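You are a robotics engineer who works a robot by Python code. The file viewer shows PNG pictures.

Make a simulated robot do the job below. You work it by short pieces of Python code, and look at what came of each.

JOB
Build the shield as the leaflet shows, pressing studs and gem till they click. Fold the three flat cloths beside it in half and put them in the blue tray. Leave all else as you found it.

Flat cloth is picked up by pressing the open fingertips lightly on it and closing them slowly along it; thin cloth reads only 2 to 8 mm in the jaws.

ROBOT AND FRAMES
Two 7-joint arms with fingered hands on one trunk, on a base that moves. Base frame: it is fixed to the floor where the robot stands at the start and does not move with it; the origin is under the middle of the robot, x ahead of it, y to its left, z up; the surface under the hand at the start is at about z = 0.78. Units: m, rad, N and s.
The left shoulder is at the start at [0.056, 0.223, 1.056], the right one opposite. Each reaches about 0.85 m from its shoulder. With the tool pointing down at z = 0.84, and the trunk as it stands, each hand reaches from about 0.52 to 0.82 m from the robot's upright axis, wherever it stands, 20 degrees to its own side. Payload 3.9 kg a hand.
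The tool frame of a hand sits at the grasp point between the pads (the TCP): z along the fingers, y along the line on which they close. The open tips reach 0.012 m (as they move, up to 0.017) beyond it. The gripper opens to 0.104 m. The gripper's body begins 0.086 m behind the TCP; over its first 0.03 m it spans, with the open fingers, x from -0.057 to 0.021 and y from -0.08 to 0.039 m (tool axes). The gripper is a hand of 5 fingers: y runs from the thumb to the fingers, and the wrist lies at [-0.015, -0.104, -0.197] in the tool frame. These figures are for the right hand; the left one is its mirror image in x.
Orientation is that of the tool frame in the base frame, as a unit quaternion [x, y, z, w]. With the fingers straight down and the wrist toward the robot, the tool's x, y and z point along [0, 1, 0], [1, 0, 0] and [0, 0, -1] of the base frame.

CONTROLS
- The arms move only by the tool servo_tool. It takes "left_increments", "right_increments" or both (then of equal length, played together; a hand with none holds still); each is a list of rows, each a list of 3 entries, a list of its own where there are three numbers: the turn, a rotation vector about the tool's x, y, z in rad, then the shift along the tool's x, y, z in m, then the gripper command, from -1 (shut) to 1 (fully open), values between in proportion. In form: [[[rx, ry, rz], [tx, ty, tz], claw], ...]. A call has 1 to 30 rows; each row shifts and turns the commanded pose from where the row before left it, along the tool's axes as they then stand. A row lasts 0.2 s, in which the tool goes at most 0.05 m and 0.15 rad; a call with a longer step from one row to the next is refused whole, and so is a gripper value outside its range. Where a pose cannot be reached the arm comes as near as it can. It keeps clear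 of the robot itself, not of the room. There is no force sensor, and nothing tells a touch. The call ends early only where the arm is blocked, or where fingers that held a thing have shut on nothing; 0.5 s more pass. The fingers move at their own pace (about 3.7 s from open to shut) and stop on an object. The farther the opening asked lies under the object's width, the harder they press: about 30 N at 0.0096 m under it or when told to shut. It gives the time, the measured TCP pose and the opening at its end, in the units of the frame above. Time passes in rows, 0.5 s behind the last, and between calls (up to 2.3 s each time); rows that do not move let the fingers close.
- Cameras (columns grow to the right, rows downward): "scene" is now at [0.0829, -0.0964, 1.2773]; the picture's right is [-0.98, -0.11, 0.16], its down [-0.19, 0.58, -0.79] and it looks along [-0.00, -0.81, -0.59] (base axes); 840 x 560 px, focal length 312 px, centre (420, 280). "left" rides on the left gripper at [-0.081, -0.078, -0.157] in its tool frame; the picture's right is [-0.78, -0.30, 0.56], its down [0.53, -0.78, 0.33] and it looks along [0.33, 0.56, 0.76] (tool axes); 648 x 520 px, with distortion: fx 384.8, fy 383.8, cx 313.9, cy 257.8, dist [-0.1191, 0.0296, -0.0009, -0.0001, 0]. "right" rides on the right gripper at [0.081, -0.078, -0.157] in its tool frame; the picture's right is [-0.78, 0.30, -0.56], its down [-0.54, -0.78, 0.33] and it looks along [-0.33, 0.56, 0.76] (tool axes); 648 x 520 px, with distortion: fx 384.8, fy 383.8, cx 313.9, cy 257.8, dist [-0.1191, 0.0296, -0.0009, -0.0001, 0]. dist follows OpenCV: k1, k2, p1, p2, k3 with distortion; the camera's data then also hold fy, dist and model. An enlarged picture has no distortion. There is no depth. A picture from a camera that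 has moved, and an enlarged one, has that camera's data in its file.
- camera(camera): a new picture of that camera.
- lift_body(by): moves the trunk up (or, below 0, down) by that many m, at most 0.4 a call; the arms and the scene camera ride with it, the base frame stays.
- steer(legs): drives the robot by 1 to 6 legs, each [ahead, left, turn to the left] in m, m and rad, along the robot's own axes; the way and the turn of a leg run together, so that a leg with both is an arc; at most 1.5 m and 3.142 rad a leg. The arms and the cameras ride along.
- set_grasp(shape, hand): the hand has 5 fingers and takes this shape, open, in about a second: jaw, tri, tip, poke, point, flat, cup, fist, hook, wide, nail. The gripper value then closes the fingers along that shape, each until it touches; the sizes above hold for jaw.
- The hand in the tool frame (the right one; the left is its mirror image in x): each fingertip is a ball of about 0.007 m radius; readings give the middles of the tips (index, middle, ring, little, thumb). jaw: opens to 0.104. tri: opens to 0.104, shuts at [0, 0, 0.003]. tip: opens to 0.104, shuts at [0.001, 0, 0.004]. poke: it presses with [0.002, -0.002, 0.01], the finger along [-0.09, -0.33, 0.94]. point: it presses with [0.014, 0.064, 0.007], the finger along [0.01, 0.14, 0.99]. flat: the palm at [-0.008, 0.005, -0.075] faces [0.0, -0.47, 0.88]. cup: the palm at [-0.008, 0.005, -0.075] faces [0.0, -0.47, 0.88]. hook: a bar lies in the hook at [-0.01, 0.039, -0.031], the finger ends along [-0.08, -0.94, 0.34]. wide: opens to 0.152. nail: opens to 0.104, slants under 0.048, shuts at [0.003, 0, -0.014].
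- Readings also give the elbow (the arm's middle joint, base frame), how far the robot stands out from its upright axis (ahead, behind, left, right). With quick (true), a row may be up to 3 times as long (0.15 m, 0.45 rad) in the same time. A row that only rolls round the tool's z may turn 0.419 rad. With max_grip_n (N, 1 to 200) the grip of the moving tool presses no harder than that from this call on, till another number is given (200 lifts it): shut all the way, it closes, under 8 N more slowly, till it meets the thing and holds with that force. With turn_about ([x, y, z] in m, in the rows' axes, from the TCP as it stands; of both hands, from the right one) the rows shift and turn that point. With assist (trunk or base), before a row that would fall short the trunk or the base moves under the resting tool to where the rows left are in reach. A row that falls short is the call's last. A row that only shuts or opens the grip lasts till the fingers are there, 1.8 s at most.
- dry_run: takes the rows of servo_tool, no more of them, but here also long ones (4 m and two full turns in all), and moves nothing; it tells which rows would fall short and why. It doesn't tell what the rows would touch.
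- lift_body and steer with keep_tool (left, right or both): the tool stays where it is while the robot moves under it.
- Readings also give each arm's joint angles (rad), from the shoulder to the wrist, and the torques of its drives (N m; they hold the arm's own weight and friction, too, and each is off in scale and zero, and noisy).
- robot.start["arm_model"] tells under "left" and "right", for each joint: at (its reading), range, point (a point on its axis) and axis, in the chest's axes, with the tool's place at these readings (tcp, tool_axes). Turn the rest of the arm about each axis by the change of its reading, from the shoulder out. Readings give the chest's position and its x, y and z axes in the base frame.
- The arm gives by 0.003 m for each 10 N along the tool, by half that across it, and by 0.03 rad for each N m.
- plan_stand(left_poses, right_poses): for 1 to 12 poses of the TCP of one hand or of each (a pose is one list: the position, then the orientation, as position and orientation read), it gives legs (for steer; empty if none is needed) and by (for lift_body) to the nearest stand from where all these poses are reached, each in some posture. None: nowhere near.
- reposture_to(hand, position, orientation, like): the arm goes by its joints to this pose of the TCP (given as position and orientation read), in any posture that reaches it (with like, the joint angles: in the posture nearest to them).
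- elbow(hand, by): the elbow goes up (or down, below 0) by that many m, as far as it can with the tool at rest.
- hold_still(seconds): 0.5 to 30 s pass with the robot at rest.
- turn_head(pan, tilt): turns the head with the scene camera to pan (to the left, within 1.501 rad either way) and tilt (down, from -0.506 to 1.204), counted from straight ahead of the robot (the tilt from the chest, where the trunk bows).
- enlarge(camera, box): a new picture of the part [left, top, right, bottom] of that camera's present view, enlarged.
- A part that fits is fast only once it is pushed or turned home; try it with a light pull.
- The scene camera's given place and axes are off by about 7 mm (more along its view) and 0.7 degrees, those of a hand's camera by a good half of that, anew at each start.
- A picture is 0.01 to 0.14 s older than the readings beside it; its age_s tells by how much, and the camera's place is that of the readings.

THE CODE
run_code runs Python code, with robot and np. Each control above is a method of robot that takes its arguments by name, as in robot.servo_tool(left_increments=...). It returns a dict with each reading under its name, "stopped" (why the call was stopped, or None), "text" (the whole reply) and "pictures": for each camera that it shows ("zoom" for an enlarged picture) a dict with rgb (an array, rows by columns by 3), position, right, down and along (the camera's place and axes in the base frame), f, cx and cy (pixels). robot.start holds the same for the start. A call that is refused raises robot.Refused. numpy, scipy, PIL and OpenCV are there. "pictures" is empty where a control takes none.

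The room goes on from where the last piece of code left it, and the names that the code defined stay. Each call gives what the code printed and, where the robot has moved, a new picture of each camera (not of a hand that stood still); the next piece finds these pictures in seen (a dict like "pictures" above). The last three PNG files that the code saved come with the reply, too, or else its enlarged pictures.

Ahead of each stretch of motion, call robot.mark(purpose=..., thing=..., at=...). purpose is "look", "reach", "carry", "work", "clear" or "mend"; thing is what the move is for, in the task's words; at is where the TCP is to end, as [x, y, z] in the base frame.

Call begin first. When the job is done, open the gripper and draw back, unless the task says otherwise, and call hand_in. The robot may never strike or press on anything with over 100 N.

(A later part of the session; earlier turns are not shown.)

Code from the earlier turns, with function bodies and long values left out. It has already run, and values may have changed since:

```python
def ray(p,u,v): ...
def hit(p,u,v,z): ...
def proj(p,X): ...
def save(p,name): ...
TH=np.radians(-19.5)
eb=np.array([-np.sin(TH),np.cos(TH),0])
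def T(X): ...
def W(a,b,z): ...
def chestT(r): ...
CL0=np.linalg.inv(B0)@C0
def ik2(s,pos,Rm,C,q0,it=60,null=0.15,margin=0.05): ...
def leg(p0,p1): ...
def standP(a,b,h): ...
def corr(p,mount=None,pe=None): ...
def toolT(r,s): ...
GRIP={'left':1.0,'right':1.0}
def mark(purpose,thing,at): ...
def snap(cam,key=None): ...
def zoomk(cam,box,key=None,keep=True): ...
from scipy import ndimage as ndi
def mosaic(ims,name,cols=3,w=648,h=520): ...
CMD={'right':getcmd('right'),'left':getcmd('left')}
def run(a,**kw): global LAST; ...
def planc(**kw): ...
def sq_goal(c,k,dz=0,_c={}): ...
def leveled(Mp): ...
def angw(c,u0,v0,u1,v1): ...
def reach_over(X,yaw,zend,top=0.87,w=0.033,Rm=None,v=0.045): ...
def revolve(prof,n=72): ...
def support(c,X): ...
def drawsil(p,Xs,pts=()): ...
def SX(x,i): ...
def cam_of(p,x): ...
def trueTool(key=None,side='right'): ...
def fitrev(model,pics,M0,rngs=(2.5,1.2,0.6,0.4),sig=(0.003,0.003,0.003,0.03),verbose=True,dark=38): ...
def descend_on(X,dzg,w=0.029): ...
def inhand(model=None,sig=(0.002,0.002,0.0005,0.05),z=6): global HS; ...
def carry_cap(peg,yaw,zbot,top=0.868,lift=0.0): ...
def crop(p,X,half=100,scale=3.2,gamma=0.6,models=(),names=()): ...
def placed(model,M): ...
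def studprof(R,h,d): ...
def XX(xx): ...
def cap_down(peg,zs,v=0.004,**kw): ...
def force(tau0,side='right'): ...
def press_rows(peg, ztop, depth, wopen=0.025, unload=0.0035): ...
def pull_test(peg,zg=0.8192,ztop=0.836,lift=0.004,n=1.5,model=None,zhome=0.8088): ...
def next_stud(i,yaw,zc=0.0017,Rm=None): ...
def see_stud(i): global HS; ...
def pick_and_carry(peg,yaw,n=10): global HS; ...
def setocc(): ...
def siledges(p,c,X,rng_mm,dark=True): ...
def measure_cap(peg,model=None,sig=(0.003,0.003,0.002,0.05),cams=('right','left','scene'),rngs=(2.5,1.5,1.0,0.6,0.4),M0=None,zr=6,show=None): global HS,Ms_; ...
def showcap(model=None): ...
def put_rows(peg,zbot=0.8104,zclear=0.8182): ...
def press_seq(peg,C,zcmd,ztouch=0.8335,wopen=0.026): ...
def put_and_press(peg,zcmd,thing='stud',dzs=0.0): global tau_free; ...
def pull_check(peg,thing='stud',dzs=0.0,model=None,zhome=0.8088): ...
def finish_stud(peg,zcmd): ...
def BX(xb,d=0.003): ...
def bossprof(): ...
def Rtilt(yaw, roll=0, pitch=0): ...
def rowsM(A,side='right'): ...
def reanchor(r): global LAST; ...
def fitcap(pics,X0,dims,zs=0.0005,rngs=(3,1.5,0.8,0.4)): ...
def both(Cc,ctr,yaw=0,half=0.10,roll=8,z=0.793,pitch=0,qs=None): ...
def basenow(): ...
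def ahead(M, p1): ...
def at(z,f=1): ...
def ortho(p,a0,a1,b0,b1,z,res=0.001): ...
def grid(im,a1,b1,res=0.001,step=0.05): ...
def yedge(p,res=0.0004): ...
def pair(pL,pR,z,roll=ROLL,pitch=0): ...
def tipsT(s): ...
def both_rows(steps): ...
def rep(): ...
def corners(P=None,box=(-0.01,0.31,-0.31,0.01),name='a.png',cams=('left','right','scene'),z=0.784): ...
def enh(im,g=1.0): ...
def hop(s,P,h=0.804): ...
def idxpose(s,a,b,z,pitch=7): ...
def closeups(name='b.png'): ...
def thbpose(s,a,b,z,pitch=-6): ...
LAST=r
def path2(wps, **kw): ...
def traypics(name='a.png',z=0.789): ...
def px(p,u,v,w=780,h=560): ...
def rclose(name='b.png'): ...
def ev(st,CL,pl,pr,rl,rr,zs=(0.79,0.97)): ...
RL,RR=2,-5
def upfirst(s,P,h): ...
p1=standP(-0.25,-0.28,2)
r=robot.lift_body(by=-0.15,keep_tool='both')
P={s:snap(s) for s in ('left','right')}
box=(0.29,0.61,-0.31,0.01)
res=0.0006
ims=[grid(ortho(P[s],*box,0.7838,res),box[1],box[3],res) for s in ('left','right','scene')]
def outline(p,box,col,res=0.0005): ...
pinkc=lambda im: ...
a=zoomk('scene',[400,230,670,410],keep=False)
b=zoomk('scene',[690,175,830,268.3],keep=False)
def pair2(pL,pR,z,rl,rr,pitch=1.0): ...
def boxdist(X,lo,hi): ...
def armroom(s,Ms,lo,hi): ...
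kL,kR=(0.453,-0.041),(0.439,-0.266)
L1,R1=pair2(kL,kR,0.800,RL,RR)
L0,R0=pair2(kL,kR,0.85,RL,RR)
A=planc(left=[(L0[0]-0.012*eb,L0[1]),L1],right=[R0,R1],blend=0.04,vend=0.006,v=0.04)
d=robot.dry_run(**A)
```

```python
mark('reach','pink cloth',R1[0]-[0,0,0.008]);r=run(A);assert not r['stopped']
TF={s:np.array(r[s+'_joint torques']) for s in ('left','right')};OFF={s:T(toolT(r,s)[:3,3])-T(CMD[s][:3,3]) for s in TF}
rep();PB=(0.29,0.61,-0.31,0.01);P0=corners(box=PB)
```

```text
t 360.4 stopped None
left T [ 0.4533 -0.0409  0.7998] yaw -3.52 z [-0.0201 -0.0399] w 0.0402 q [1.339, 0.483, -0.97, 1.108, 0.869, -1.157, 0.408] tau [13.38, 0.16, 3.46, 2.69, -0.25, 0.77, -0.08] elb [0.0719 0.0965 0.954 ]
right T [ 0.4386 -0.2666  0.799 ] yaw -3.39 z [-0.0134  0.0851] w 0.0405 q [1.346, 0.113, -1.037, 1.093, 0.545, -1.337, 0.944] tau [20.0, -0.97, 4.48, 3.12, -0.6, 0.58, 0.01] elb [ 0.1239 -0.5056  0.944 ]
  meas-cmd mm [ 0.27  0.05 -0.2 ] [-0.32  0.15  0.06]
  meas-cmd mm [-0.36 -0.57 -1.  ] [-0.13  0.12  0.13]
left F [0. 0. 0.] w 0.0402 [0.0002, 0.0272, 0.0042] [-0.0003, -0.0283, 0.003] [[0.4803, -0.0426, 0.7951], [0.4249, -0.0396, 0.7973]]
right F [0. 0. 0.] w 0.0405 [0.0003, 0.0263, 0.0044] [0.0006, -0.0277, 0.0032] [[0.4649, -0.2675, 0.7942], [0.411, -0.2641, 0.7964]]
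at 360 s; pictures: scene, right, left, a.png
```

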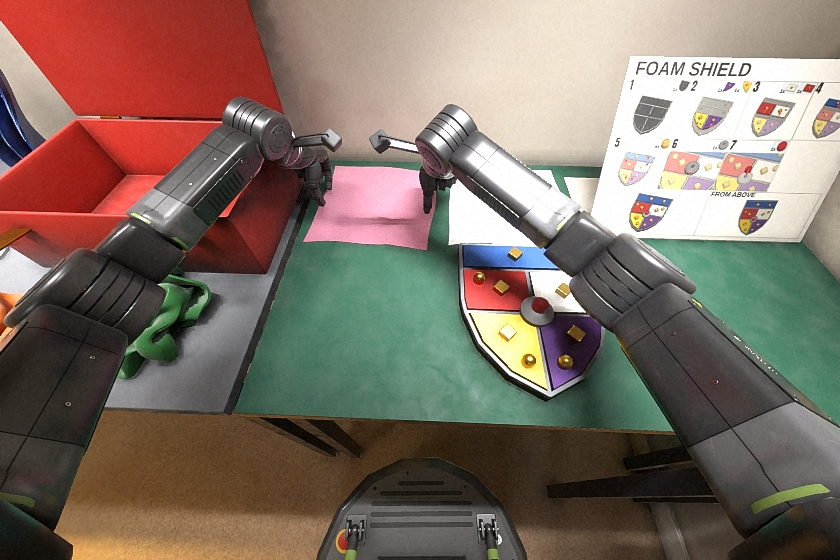

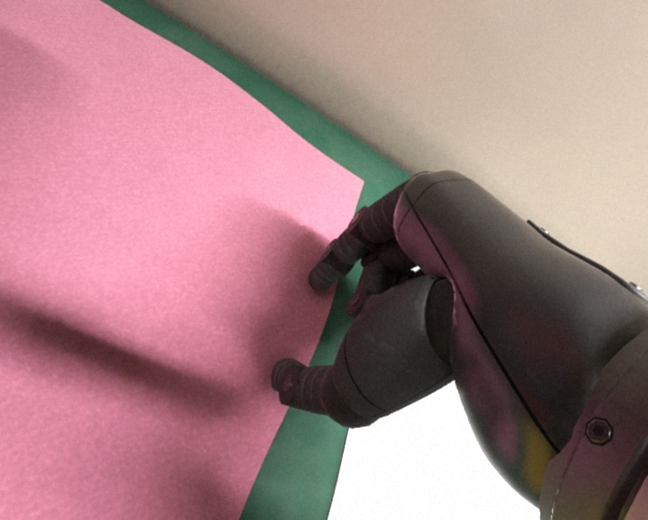

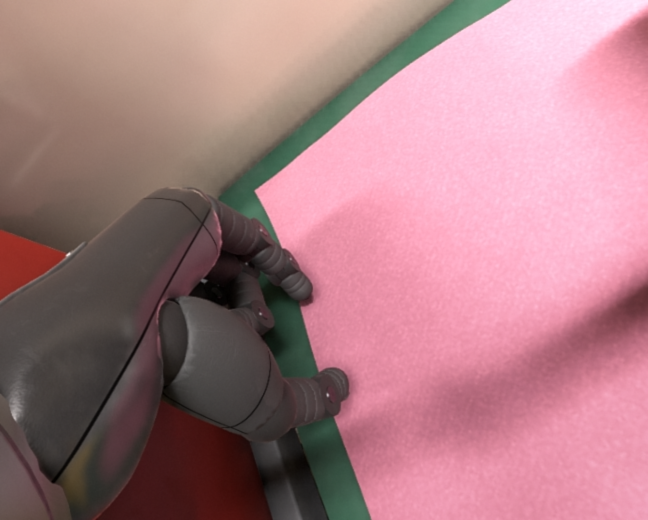

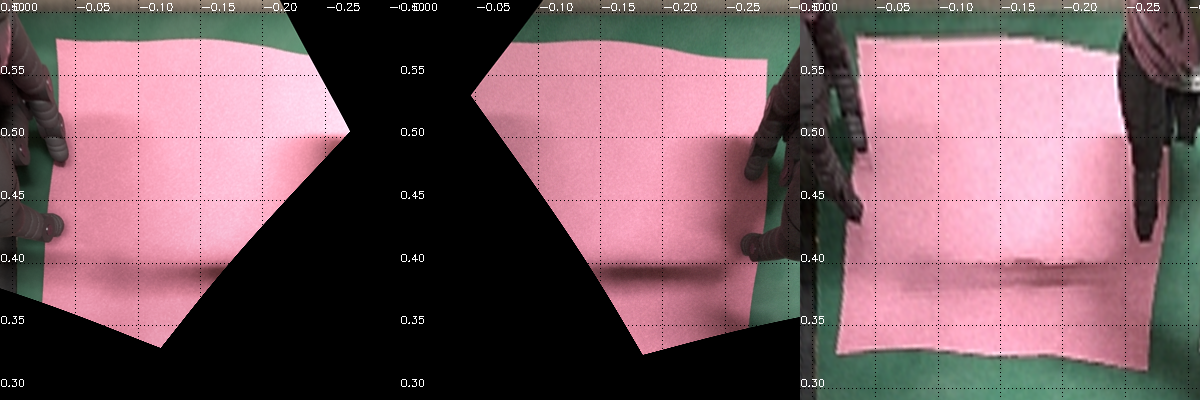

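```python
def pressto(zl,zr,fs=(0.5,0.8,1.0)):
    dl=zl-CMD['left'][2,3];dr=zr-CMD['right'][2,3]
    r=run(both_rows([((0,0,dl*f),(0,0,dr*f),None) for f in fs]));rep()
    for s in TF: print(s,'deflection %.1f'%(1e3*(toolT(r,s)[2,3]-CMD[s][2,3]-OFF[s][2])),'dtau',(np.array(r[s+'_joint torques'])-TF[s]).round(2))
pressto(0.7865,0.7880);closeups()
```

```text
t 361.3 stopped None
left T [ 0.4538 -0.0419  0.7924] yaw -3.35 z [-0.0084 -0.0412] w 0.0402 q [1.337, 0.489, -1.004, 1.101, 0.878, -1.119, 0.422] tau [9.63, -0.18, 1.46, 1.5, 0.1, 0.07, -0.19] elb [0.0706 0.0971 0.953 ]
right T [ 0.4388 -0.2666  0.7913] yaw -3.51 z [-0.005   0.0864] w 0.0408 q [1.333, 0.11, -1.04, 1.082, 0.531, -1.314, 0.948] tau [16.33, -1.57, 2.85, 2.11, 0.06, 0.27, -0.01] elb [ 0.1226 -0.505   0.94  ]
  meas-cmd mm [ 0.82 -0.92  5.9 ] [-0.61 -0.45  0.23]
  meas-cmd mm [-0.23 -0.63  3.3 ] [-0.23 -0.35  0.01]
left F [-0.3 -0.4 -5.9] w 0.0402 [0.0002, 0.0272, 0.0042] [-0.0003, -0.0283, 0.003] [[0.481, -0.0435, 0.788], [0.4255, -0.0407, 0.7896]]
right F [ 0.5  1.4 -6. ] w 0.0408 [0.0003, 0.0263, 0.0044] [0.0006, -0.0277, 0.0032] [[0.465, -0.2676, 0.7867], [0.4111, -0.2641, 0.7884]]
left deflection 6.1 dtau [-3.75 -0.34 -2.   -1.19  0.35 -0.7  -0.11]
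right deflection 4.3 dtau [-3.67 -0.6  -1.63 -1.01  0.66 -0.31 -0.02]
at 361 s; pictures: scene, right, left, b.png
```

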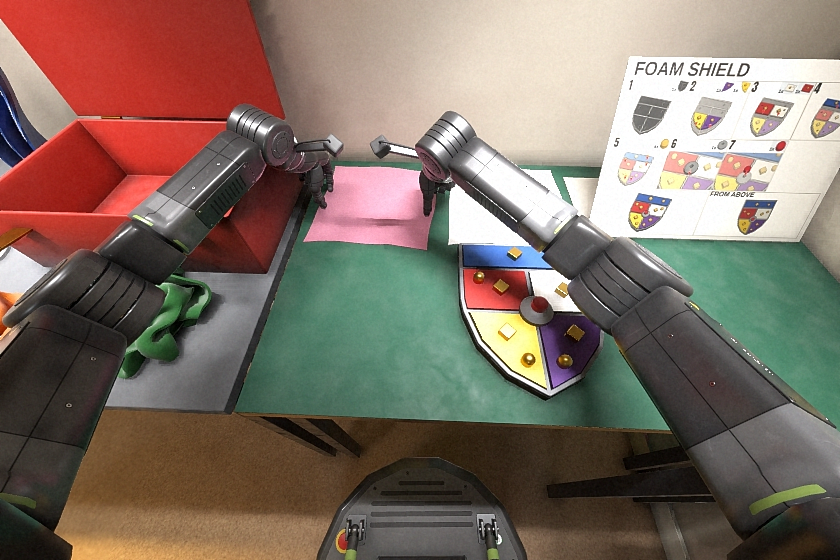

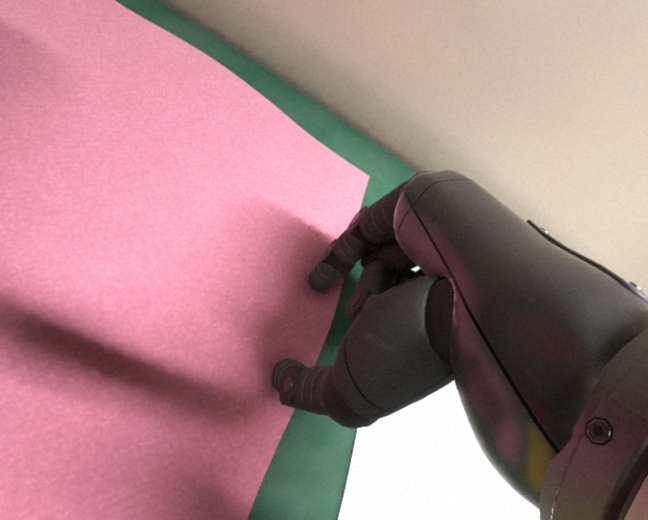

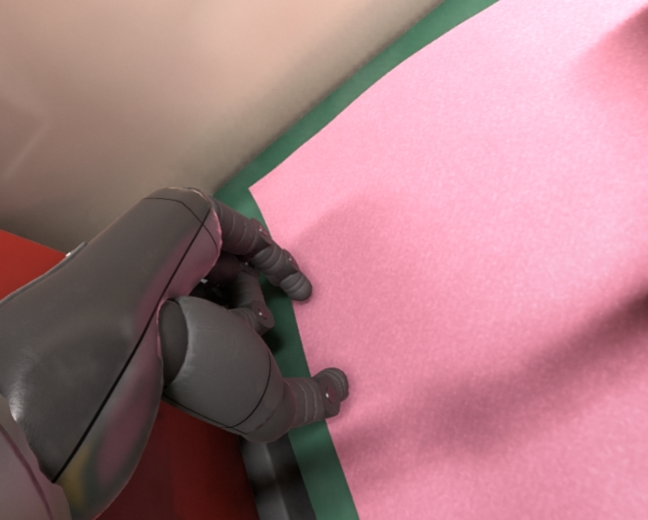

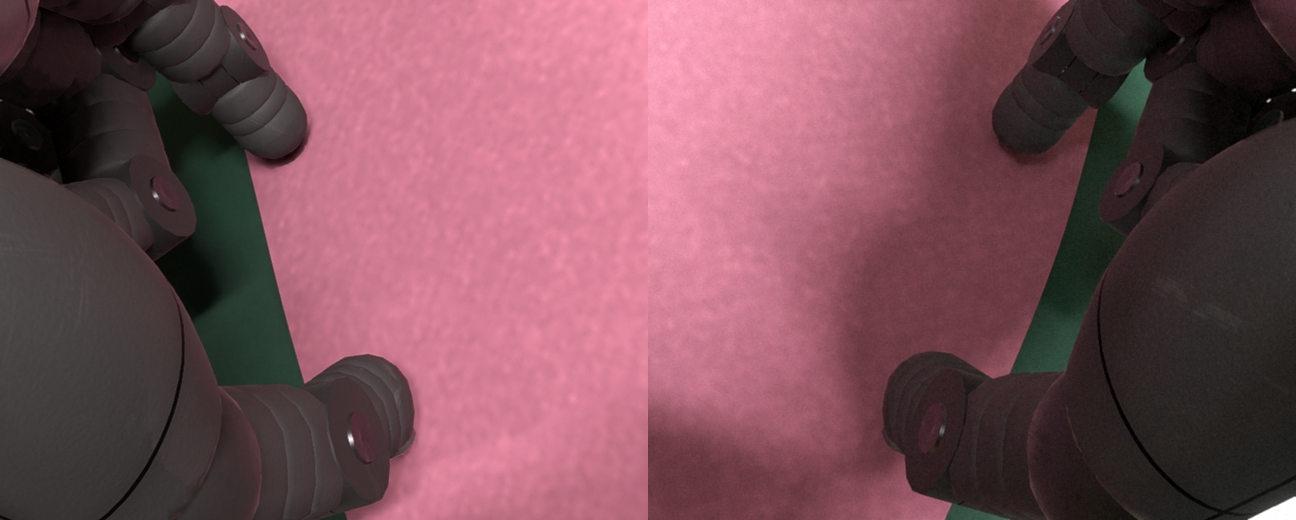

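```python
mark('work','pink cloth',CMD['right'][:3,3])
r=run(both_rows([((0,0,0),(0,0,0),-1.0)]),max_grip_n=7.5);rep();P1=corners(box=PB);closeups()
```

```text
t 364.7 stopped None
left T [ 0.4557 -0.0421  0.7911] yaw -3.51 z [-0.0133 -0.0376] w 0.0198 q [1.34, 0.483, -1.005, 1.094, 0.878, -1.121, 0.417] tau [10.6, 0.96, 1.84, 2.03, 0.06, -0.21, -0.25] elb [0.0722 0.0956 0.953 ]
right T [ 0.4403 -0.2661  0.7909] yaw -3.41 z [-0.005   0.0863] w 0.0105 q [1.333, 0.11, -1.04, 1.084, 0.531, -1.314, 0.948] tau [16.37, -0.68, 2.83, 2.84, 0.3, -0.27, -0.03] elb [ 0.1226 -0.505   0.939 ]
  meas-cmd mm [ 2.69 -1.1   4.6 ] [-0.32 -0.27  0.07]
  meas-cmd mm [ 1.28 -0.09  2.9 ] [-0.23 -0.35  0.11]
left F [-3.5  2.3 -2.8] w 0.0198 [-0.0012, 0.0177, 0.0013] [-0.0003, -0.0001, 0.0002] [[0.4733, -0.0444, 0.7897], [0.4556, -0.0424, 0.7909]]
right F [-5.2  0.5 -3.6] w 0.0105 [-0.0007, 0.0171, 0.0034] [0.0005, 0.0017, 0.0016] [[0.4573, -0.2675, 0.7873], [0.442, -0.2656, 0.7893]]
at 365 s; pictures: scene, right, left, a.png, b.png
```

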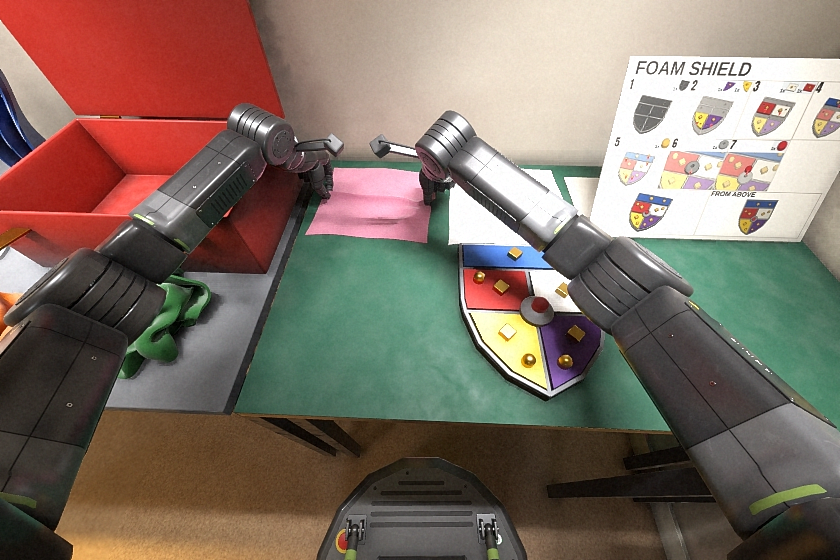

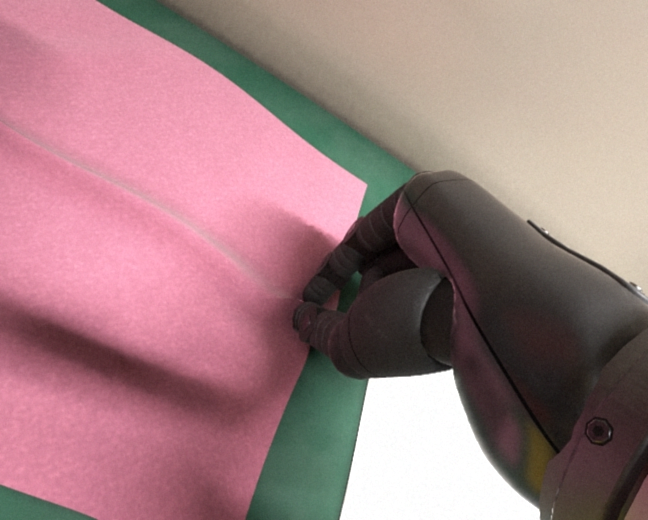

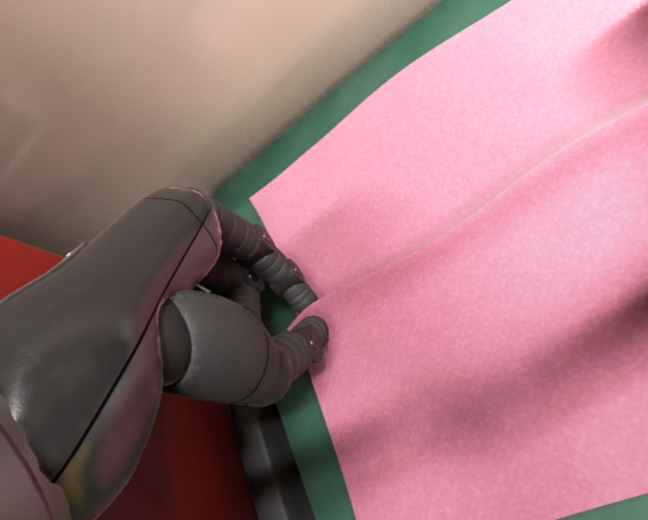

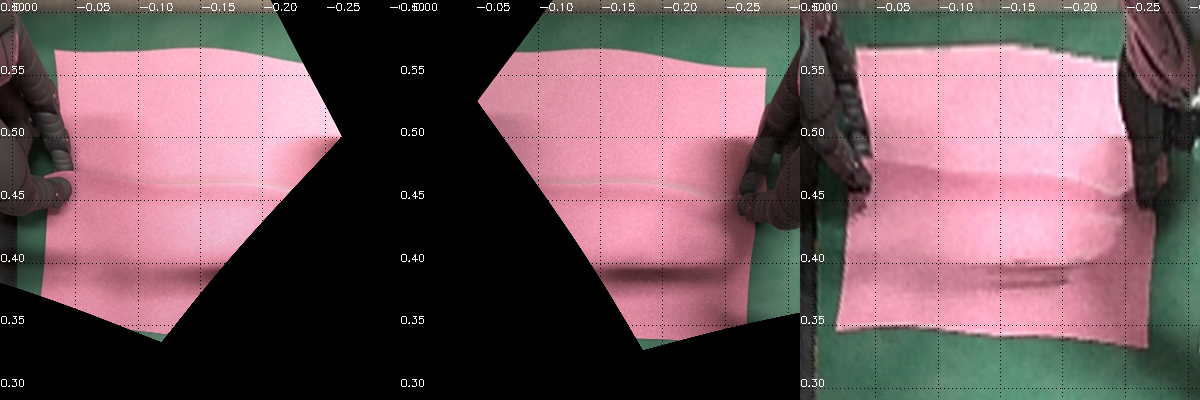

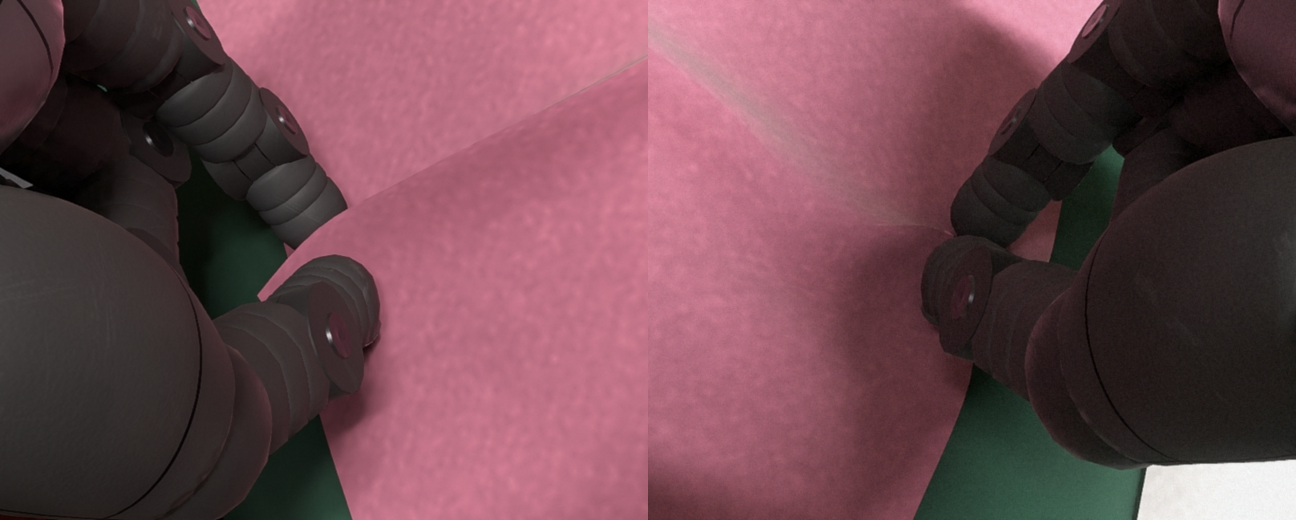

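```python
r=run(both_rows([((0,0,0.0012),(0,0,0.001),-1.0)]*3),max_grip_n=15);rep();closeups('a.png')
okw=[np.linalg.norm(np.diff(tipsT(s),axis=0)) for s in ('left','right')];print(okw)
if min(okw)>0.0115:
    mark('work','pink cloth',CMD['right'][:3,3]+[0,0,0.17])
    A=both_rows([((-0.1*z,0,z+0.002*min(1,z/0.01)),(-0.1*z,0,z),-1.0) for z in (0.003,0.009,0.018,0.030,0.042,0.050)])
    r=run(A);rep();closeups()
```

```text
t 365.7 stopped None
left T [ 0.4548 -0.0425  0.7914] yaw -3.61 z [-0.0149 -0.0364] w 0.015 q [1.342, 0.483, -1.005, 1.098, 0.88, -1.124, 0.417] tau [11.24, 0.71, 2.08, 1.85, -0.16, -0.06, -0.26] elb [0.0719 0.0966 0.954 ]
right T [ 0.4401 -0.2663  0.7907] yaw -3.41 z [-0.0078  0.0859] w 0.0105 q [1.335, 0.11, -1.04, 1.082, 0.532, -1.314, 0.946] tau [17.44, -0.93, 3.59, 2.59, -0.1, -0.19, -0.07] elb [ 0.1226 -0.505   0.94  ]
  meas-cmd mm [ 1.78 -1.53  3.7 ] [-0.23 -0.2  -0.03]
  meas-cmd mm [ 1.12 -0.26  1.7 ] [-0.2  -0.19  0.11]
left F [-1.7  1.5 -2.7] w 0.015 [-0.001, 0.0161, 0.0018] [-0.0007, 0.0001, 0.0003] [[0.4708, -0.0446, 0.7894], [0.4548, -0.0432, 0.7911]]
right F [-3.2  0.3 -2.7] w 0.0105 [0.0004, 0.0163, 0.0029] [0.001, 0.002, 0.0001] [[0.4564, -0.2666, 0.7876], [0.4422, -0.2654, 0.7907]]
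[np.float64(0.016072958657322573), np.float64(0.01458389522727037)]
t 367.3 stopped None
left T [ 0.4488 -0.0412  0.84  ] yaw -3.52 z [-0.0237 -0.0347] w 0.0132 q [1.405, 0.503, -0.976, 1.154, 0.904, -1.237, 0.424] tau [14.25, 0.34, 3.7, 2.31, -0.19, 0.65, -0.19] elb [0.0753 0.1019 0.973 ]
right T [ 0.4334 -0.2663  0.8386] yaw -3.40 z [-0.0118  0.0839] w 0.0099 q [1.393, 0.119, -1.0, 1.145, 0.565, -1.426, 0.935] tau [20.87, -0.7, 4.53, 3.21, -0.52, 0.41, 0.0] elb [ 0.129  -0.5081  0.958 ]
  meas-cmd mm [ 0.78 -0.16  0.3 ] [0.03 0.24 0.06]
  meas-cmd mm [-0.55 -0.29 -0.4 ] [-0.23  0.06  0.12]
left F [0.4 0.4 1. ] w 0.0132 [-0.0017, 0.014, 0.0033] [-0.0021, -0.0003, 0.0006] [[0.4626, -0.0438, 0.8365], [0.4483, -0.0433, 0.8395]]
right F [-1.3 -0.5  1.5] w 0.0099 [0.0004, 0.0163, 0.0029] [0.0007, 0.0027, 0.0014] [[0.4497, -0.2666, 0.8355], [0.4362, -0.2656, 0.8372]]
at 367 s; pictures: scene, right, left, a.png, b.png
```

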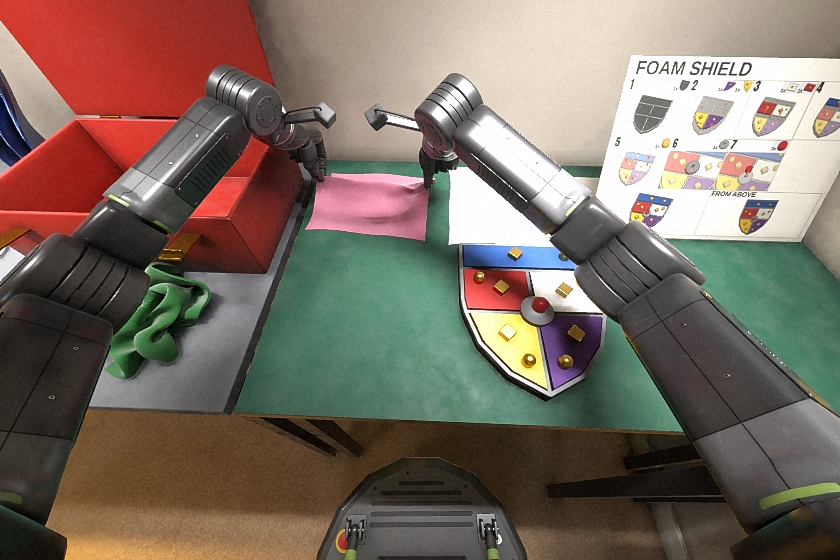

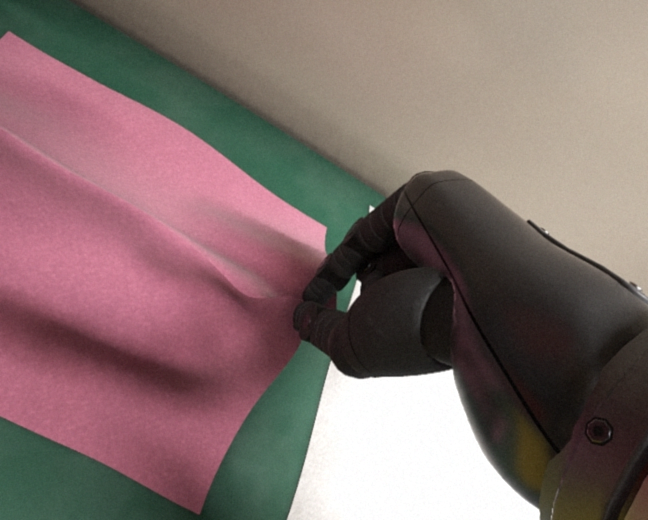

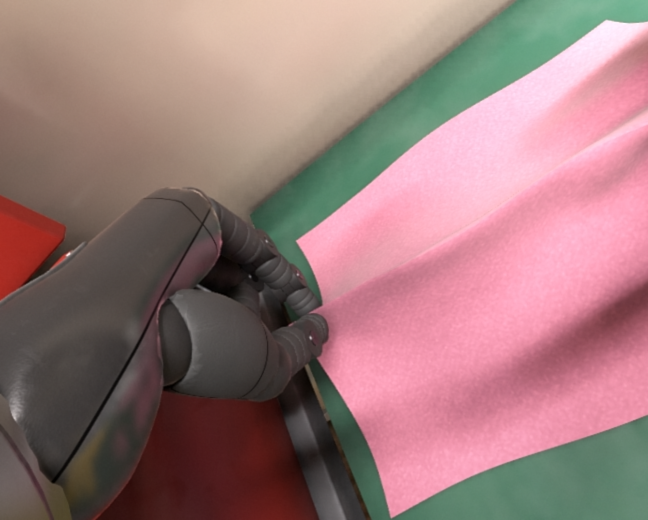

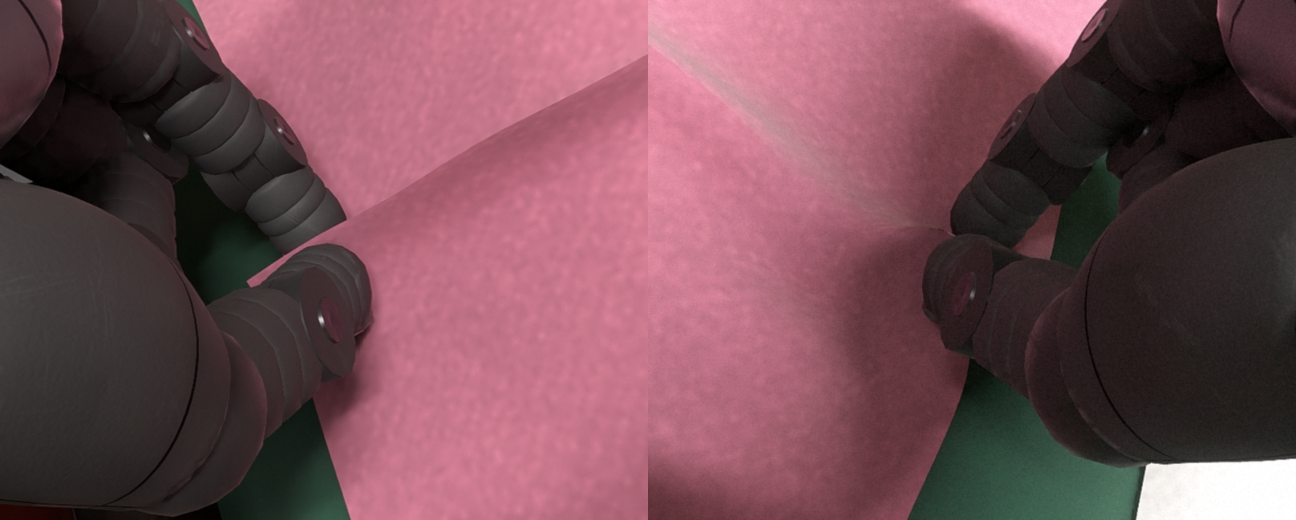

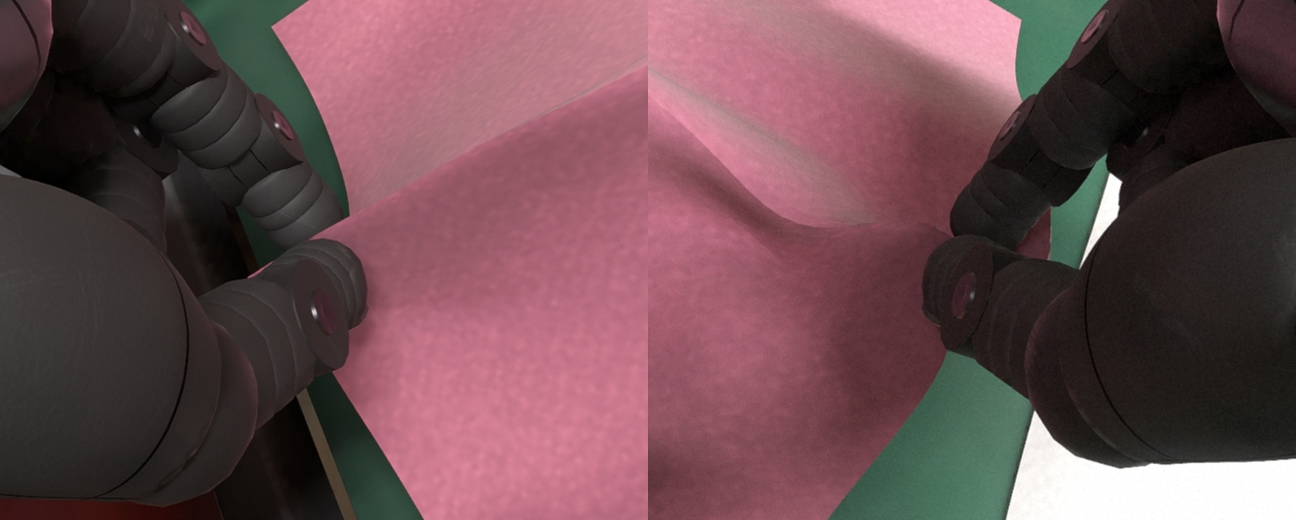

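```python
import inspect
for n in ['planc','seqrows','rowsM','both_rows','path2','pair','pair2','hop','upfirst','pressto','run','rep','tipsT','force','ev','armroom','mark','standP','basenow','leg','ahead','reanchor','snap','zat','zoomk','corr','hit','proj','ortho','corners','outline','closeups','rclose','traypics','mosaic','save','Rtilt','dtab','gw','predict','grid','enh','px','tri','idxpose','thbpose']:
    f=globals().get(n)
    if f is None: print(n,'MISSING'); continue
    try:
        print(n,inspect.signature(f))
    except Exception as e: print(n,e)
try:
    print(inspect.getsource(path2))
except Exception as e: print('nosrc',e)
print({s:(T(CMD[s][:3,3]).round(4)) for s in CMD}, GRIP)
print(basenow())
```

```text
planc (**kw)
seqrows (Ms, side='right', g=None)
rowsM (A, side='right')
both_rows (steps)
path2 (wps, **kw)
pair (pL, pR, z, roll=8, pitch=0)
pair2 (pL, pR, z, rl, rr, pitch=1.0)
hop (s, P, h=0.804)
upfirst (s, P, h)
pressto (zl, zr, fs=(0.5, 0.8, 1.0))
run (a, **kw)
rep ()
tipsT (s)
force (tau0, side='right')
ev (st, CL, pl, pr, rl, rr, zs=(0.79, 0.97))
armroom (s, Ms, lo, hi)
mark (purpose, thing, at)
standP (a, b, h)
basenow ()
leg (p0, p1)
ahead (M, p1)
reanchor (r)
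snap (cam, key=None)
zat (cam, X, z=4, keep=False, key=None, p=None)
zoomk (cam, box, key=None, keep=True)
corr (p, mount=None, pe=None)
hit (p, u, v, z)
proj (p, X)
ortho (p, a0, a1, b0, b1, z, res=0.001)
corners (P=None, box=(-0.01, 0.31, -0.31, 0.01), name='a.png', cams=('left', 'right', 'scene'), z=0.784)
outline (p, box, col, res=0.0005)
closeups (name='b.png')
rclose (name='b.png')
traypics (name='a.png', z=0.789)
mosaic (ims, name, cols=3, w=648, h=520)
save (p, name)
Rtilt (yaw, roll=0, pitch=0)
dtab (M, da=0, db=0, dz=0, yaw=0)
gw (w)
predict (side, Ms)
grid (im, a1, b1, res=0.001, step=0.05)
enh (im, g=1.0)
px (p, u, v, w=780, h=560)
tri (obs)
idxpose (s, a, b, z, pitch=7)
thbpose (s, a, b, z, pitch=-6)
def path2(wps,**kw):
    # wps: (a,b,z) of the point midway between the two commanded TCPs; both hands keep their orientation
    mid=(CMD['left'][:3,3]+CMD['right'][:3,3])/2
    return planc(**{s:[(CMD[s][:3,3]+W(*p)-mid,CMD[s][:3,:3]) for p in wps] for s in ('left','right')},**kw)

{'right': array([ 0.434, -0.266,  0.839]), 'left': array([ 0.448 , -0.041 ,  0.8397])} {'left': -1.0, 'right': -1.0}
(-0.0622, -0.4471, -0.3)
at 367 s; pictures: none, as the robot has not moved
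```

```python
print(TH, np.degrees(TH))
```

```text
-0.34033920413889424 -19.5
at 367 s; pictures: none, as the robot has not moved
```

```python
print({s:CMD[s].round(3) for s in CMD})
sp=np.linalg.norm(CMD['left'][:3,3]-CMD['right'][:3,3]);print('spacing',sp)
PT=standP(-0.425,-0.25,-90)
def pairmid(a,b,z,yaw,rl,rr,pitch=1.0,sp=sp):
    u=np.array([-np.sin(np.radians(yaw)),np.cos(np.radians(yaw))])
    return pair2(np.array([a,b])+u*sp/2,np.array([a,b])-u*sp/2,z,rl,rr,pitch)
Lp,Rp=pairmid(-0.420,-0.86,0.995,-90,2,-5)
def toM(P):
    M=np.eye(4);M[:3,3]=P[0];M[:3,:3]=P[1];return M
ML=ahead(toM(Lp),PT);MR=ahead(toM(Rp),PT)
print(T(ML[:3,3]),T(MR[:3,3]))
wp={}
for s,M in (('left',ML),('right',MR)):
    C=CMD[s];u=C[:3,3].copy();u[2]=0.965
    wp[s]=[(u,C[:3,:3]),(M[:3,3],M[:3,:3])]
```

```text
{'right': array([[ 0.391,  0.92 ,  0.018,  0.581],
       [ 0.916, -0.391,  0.087, -0.666],
       [ 0.087, -0.017, -0.996,  0.839],
       [ 0.   ,  0.   ,  0.   ,  1.   ]]), 'left': array([[ 0.391,  0.92 , -0.03 ,  0.67 ],
       [ 0.92 , -0.392, -0.025, -0.458],
       [-0.035, -0.017, -0.999,  0.84 ],
       [ 0.   ,  0.   ,  0.   ,  1.   ]])}
spacing 0.2254362215794083
[ 0.3592 -0.1326  0.995 ] [ 0.3683 -0.3579  0.995 ]
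at 367 s; pictures: none, as the robot has not moved
```

```python
Lp,Rp=pairmid(-0.420,-0.825,0.995,-90,2,-5)
ML=ahead(toM(Lp),PT);MR=ahead(toM(Rp),PT)
print(T(ML[:3,3]),T(MR[:3,3]))
wp={}
for s,M in (('left',ML),('right',MR)):
    C=CMD[s];u=C[:3,3].copy();u[2]=0.975
    wp[s]=[(u,C[:3,:3]),(M[:3,3],M[:3,:3])]
A=planc(**wp,v=0.022,blend=0.03,vend=0.006)
print(len(A['left_increments']))
Ls,Rs=rowsM(A,'left'),rowsM(A,'right')
print([round(np.linalg.norm(l[:3,3]-r_[:3,3]),4) for l,r_ in zip(Ls,Rs)])
print([T((l[:3,3]+r_[:3,3])/2).round(3).tolist() for l,r_ in zip(Ls,Rs)])
d=robot.dry_run(**A);print(d['text'][:400])
if 'fall short' not in d['text'] or 'No row' in d['text'] or 'no row' in d['text']:
    pass
```

```text
[ 0.3242 -0.134   0.995 ] [ 0.3333 -0.3593  0.995 ]
15
[np.float64(0.2254), np.float64(0.2255), np.float64(0.2255), np.float64(0.2255), np.float64(0.2255), np.float64(0.2246), np.float64(0.223), np.float64(0.2213), np.float64(0.2212), np.float64(0.2219), np.float64(0.2228), np.float64(0.2236), np.float64(0.2244), np.float64(0.2252), np.float64(0.2254)]
[[0.441, -0.154, 0.854], [0.441, -0.154, 0.875], [0.441, -0.154, 0.895], [0.441, -0.154, 0.915], [0.441, -0.154, 0.936], [0.44, -0.154, 0.955], [0.434, -0.159, 0.969], [0.423, -0.168, 0.977], [0.408, -0.18, 0.981], [0.393, -0.193, 0.984], [0.377, -0.206, 0.986], [0.362, -0.219, 0.989], [0.346, -0.232, 0.992], [0.333, -0.243, 0.994], [0.329, -0.247, 0.995]]
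every row is in reach
left fingertips at the last pose, as now bent (base frame): [[0.535, -0.51, 0.992], [0.524, -0.494, 1.053], [0.527, -0.477, 1.059], [0.529, -0.465, 1.064], [0.521, -0.506, 0.995]]
right fingertips at the last pose, as now bent (base frame): [[0.47, -0.724, 0.991], [0.449, -0.732, 1.053], [0.443, -0.748, 1.058], [0.439, -0.76, 1.061], [0.457, -0.72, 0.994]]
at 367 s; pictures: scene
```

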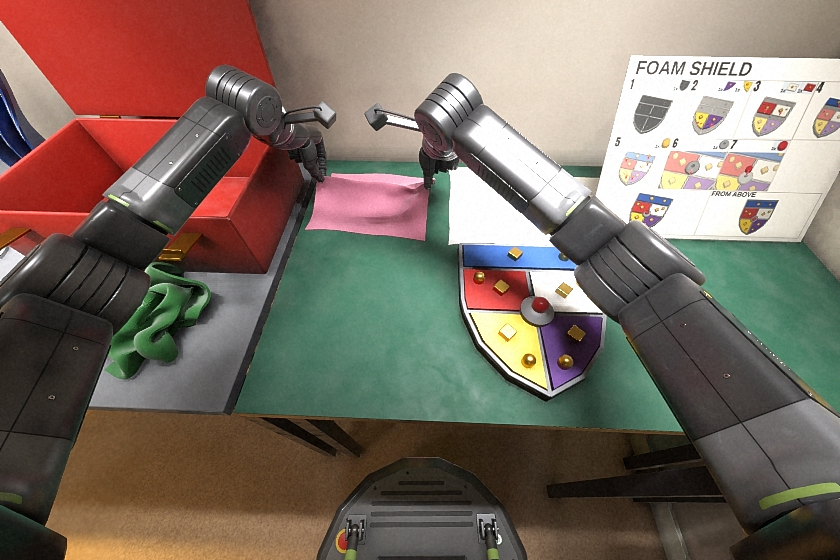

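```python
mark('work','pink cloth: lift by its middle line so that it folds in half',ML[:3,3])
r=run(A)
for s in ('left','right'): print(s,np.linalg.norm(np.diff(tipsT(s),axis=0)),LAST[s+'_grip_width'],T(np.array(LAST[s+'_elbow'])) if s+'_elbow' in LAST else '')
```

```text
t 371.6 stopped stopped in row 15 (right hand): the held thing left the tool; the commanded pose is now the measured one
left T [ 0.3245 -0.1339  0.9955] yaw 2.23 z [-0.0214 -0.0387] w 0.0129 q [1.607, 0.499, -0.946, 1.686, 0.96, -1.782, 0.927] tau [11.87, 0.21, 3.8, 1.05, -0.43, 0.58, -0.15] elb [0.087  0.1019 1.033 ]
right T [ 0.3331 -0.3595  0.9946] yaw 2.28 z [-0.0221  0.085 ] w 0.0 q [1.548, 0.449, -0.864, 1.689, 0.908, -1.806, 0.93] tau [18.26, 0.31, 5.23, 0.76, -0.54, 0.43, 0.03] elb [ 0.1199 -0.6142  1.016 ]
time: 371.6
left_position: [0.5222, -0.5045, 0.9955]
left_orientation: [0.805, 0.593, -0.022, 0.002]
left_grip_width: 0.0129
left_shape: tip
left_fingertips: [[-0.0017, 0.014, 0.0033], [0.0088, -0.0019, -0.0581], [0.0244, -0.0039, -0.0653], [0.0373, -0.0067, -0.0696], [-0.0021, -0.0003, 0.0006]]
lef
  meas-cmd mm [ 0.24  0.4  -0.22] [0.02 0.03 0.  ]
time: 371.6
left_position: [0.5222, -0.5045, 0.9955]
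left_orientation: [0.805, 0.593, -0.022, 0.002]
left_grip_width: 0.0129
left_shape: tip
left_fingertips: [[-0.0017, 0.014, 0.0033], [0.0088, -0.0019, -0.0581], [0.0244, -0.0039, -0.0653], [0.0373, -0.0067, -0.0696], [-0.0021, -0.0003, 0.0006]]
lef
  meas-cmd mm [-0.03  0.38 -3.64] [ 0.03 -0.03 -0.04]
left 0.014558159224297526 0.0129 [0.087  0.1019 1.033 ]
right 0.013883803513446901 0.0 [ 0.1199 -0.6142  1.016 ]
at 373 s; pictures: scene, right, left
```

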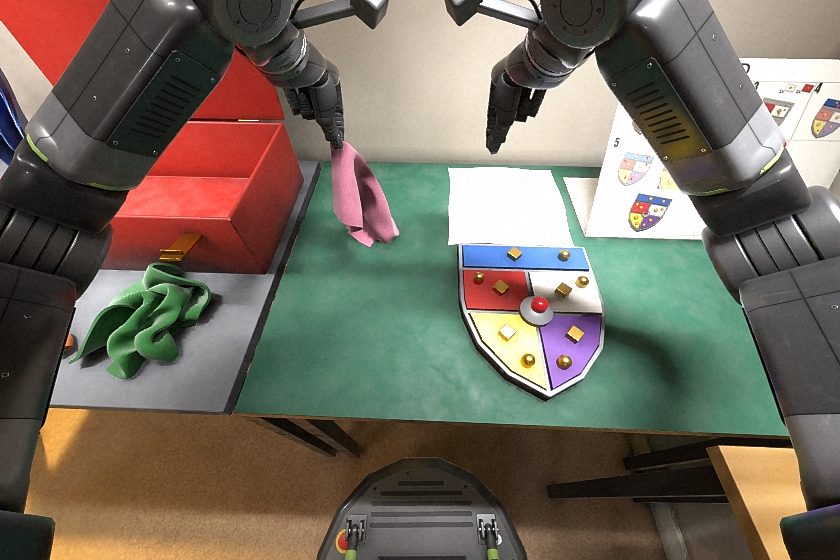

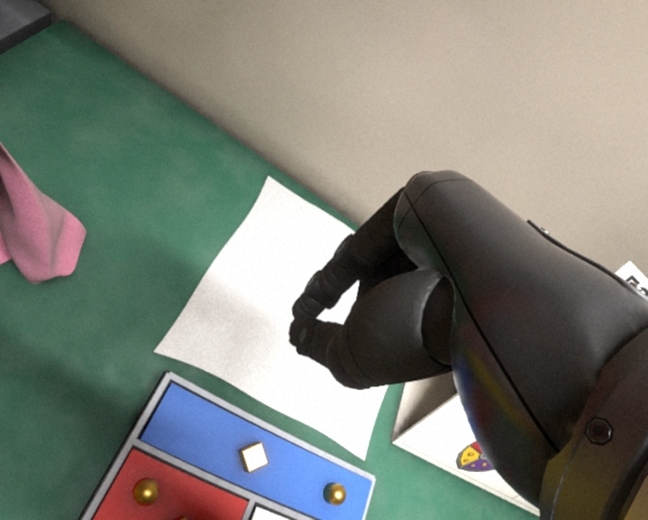

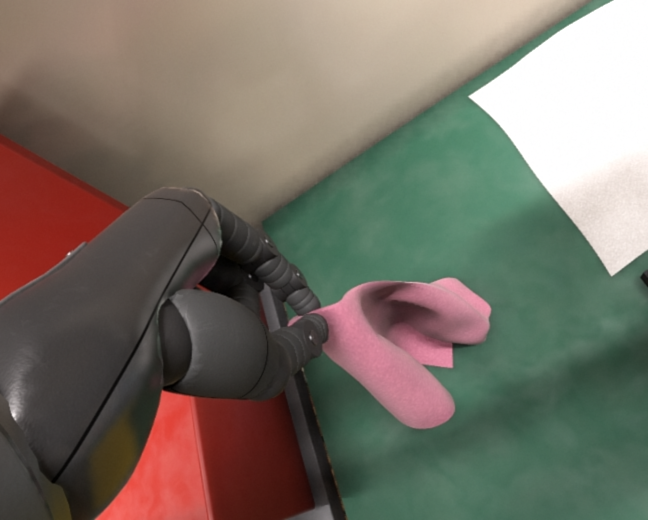

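```python
Ps={s:snap(s) for s in ('left','right','scene')}
z1=zoomk('scene',[290,120,440,270],keep=False)
z2=zoomk('left',[270,230,520,450],keep=False)
z3=zoomk('right',[0,120,150,300],keep=False)
print(z1['rgb'].shape,z2['rgb'].shape,z3['rgb'].shape)
save(z1,'a.png');save(z2,'b.png');save(z3,'c.png')
```

```text
(560, 840, 3) (520, 648, 3) (520, 648, 3)
at 373 s; pictures: a.png, b.png, c.png
```

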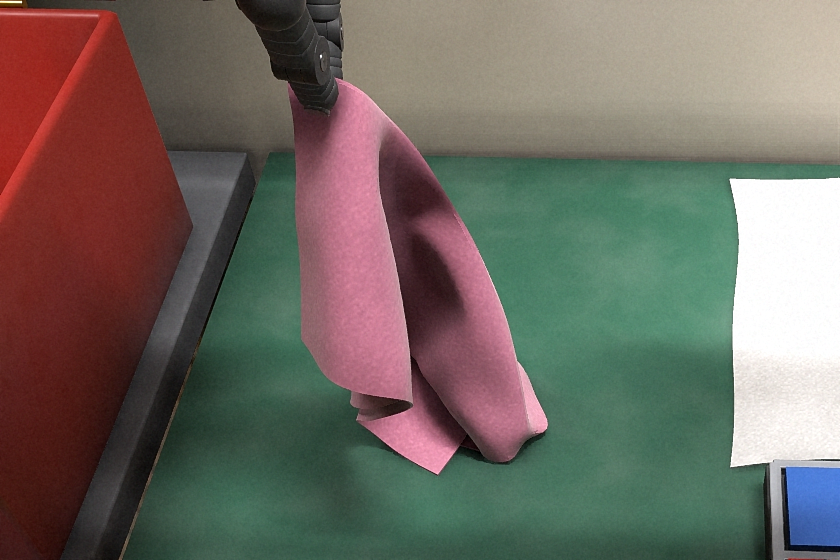

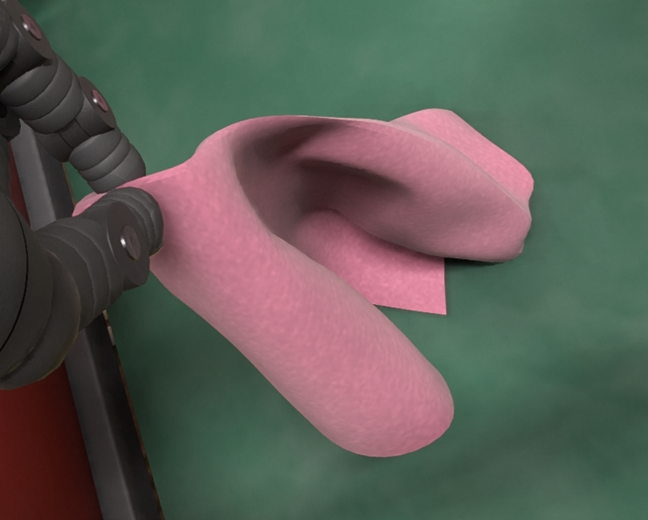

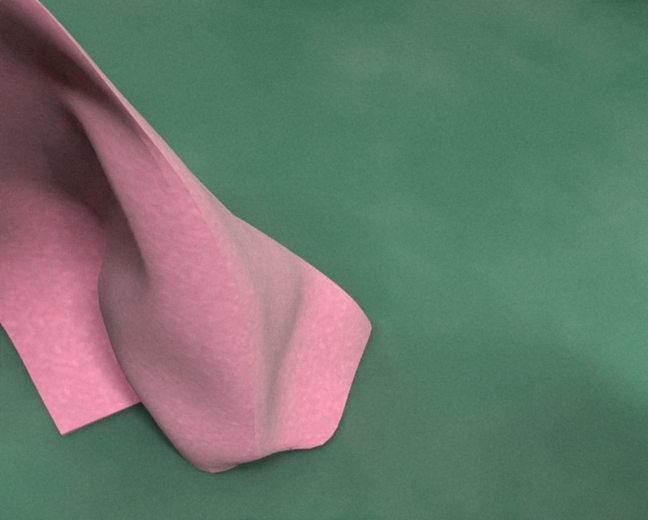

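```python
cz=[corr(z) for z in (z1,z2,z3)]
def tr3(*uv):
    obs=[(c,u[0],u[1]) for c,u in zip(cz,uv) if u is not None]
    A_=np.zeros((3,3));b_=np.zeros(3)
    for c,u,v in obs:
        o,d=ray(c,u,v);d=d/np.linalg.norm(d);Pm=np.eye(3)-np.outer(d,d);A_+=Pm;b_+=Pm@o
    X=np.linalg.solve(A_,b_)
    return T(X).round(4),[ (proj(c,X)[0]-np.array([u,v])).round(1).tolist() for c,u,v in obs]
print('C1',tr3((439,473),(446,314),(62,434)))
print('P2',tr3((510,462),(520,257),(210,471)))
print('P3',tr3((548,428),(533,187),(371,326)))
print('P4',tr3((467,436),(444,259),(141,403)))
for c in cz: print(T(c['position']).round(3))
for nm,c,pts in (('scene',cz[0],[(439,473),(510,462),(548,428),(357,418),(467,436)]),('left',cz[1],[(446,314),(520,257),(533,187),(440,110),(375,304)]),('right',cz[2],[(62,434),(210,471),(325,446),(371,326),(233,215)])):
    print(nm,[T(hit(c,u,v,0.785))[:2].round(3).tolist() for u,v in pts])
ims=[grid(ortho(p,0.18,0.50,-0.33,-0.01,0.785,0.0006),0.50,-0.01,0.0006) for p in (z2,z1,Ps['right'])]
mosaic(ims,'a.png',3,ims[0].shape[1],ims[0].shape[0])
```

```text
C1 (array([ 0.317 , -0.1554,  0.7858]), [[-2.8, -0.6], [1.5, -1.6], [1.5, 2.5]])
P2 (array([ 0.3261, -0.1917,  0.7856]), [[-3.9, -0.6], [1.3, -3.6], [0.7, 4.8]])
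P3 (array([ 0.3666, -0.2057,  0.7824]), [[-9.4, -16.5], [-29.6, -35.6], [-24.5, 77.3]])
P4 (array([ 0.3334, -0.168 ,  0.7971]), [[-6.0, -0.6], [6.4, -1.6], [3.7, -0.2]])
[-0.09  -0.27   1.252]
[ 0.254 -0.213  1.157]
[ 0.255 -0.299  1.16 ]
scene [[0.317, -0.157], [0.326, -0.194], [0.352, -0.212], [0.356, -0.107], [0.344, -0.169]]
left [[0.317, -0.154], [0.325, -0.191], [0.348, -0.208], [0.394, -0.192], [0.332, -0.13]]
right [[0.318, -0.154], [0.327, -0.19], [0.35, -0.21], [0.393, -0.195], [0.402, -0.14]]
at 373 s; pictures: a.png
```

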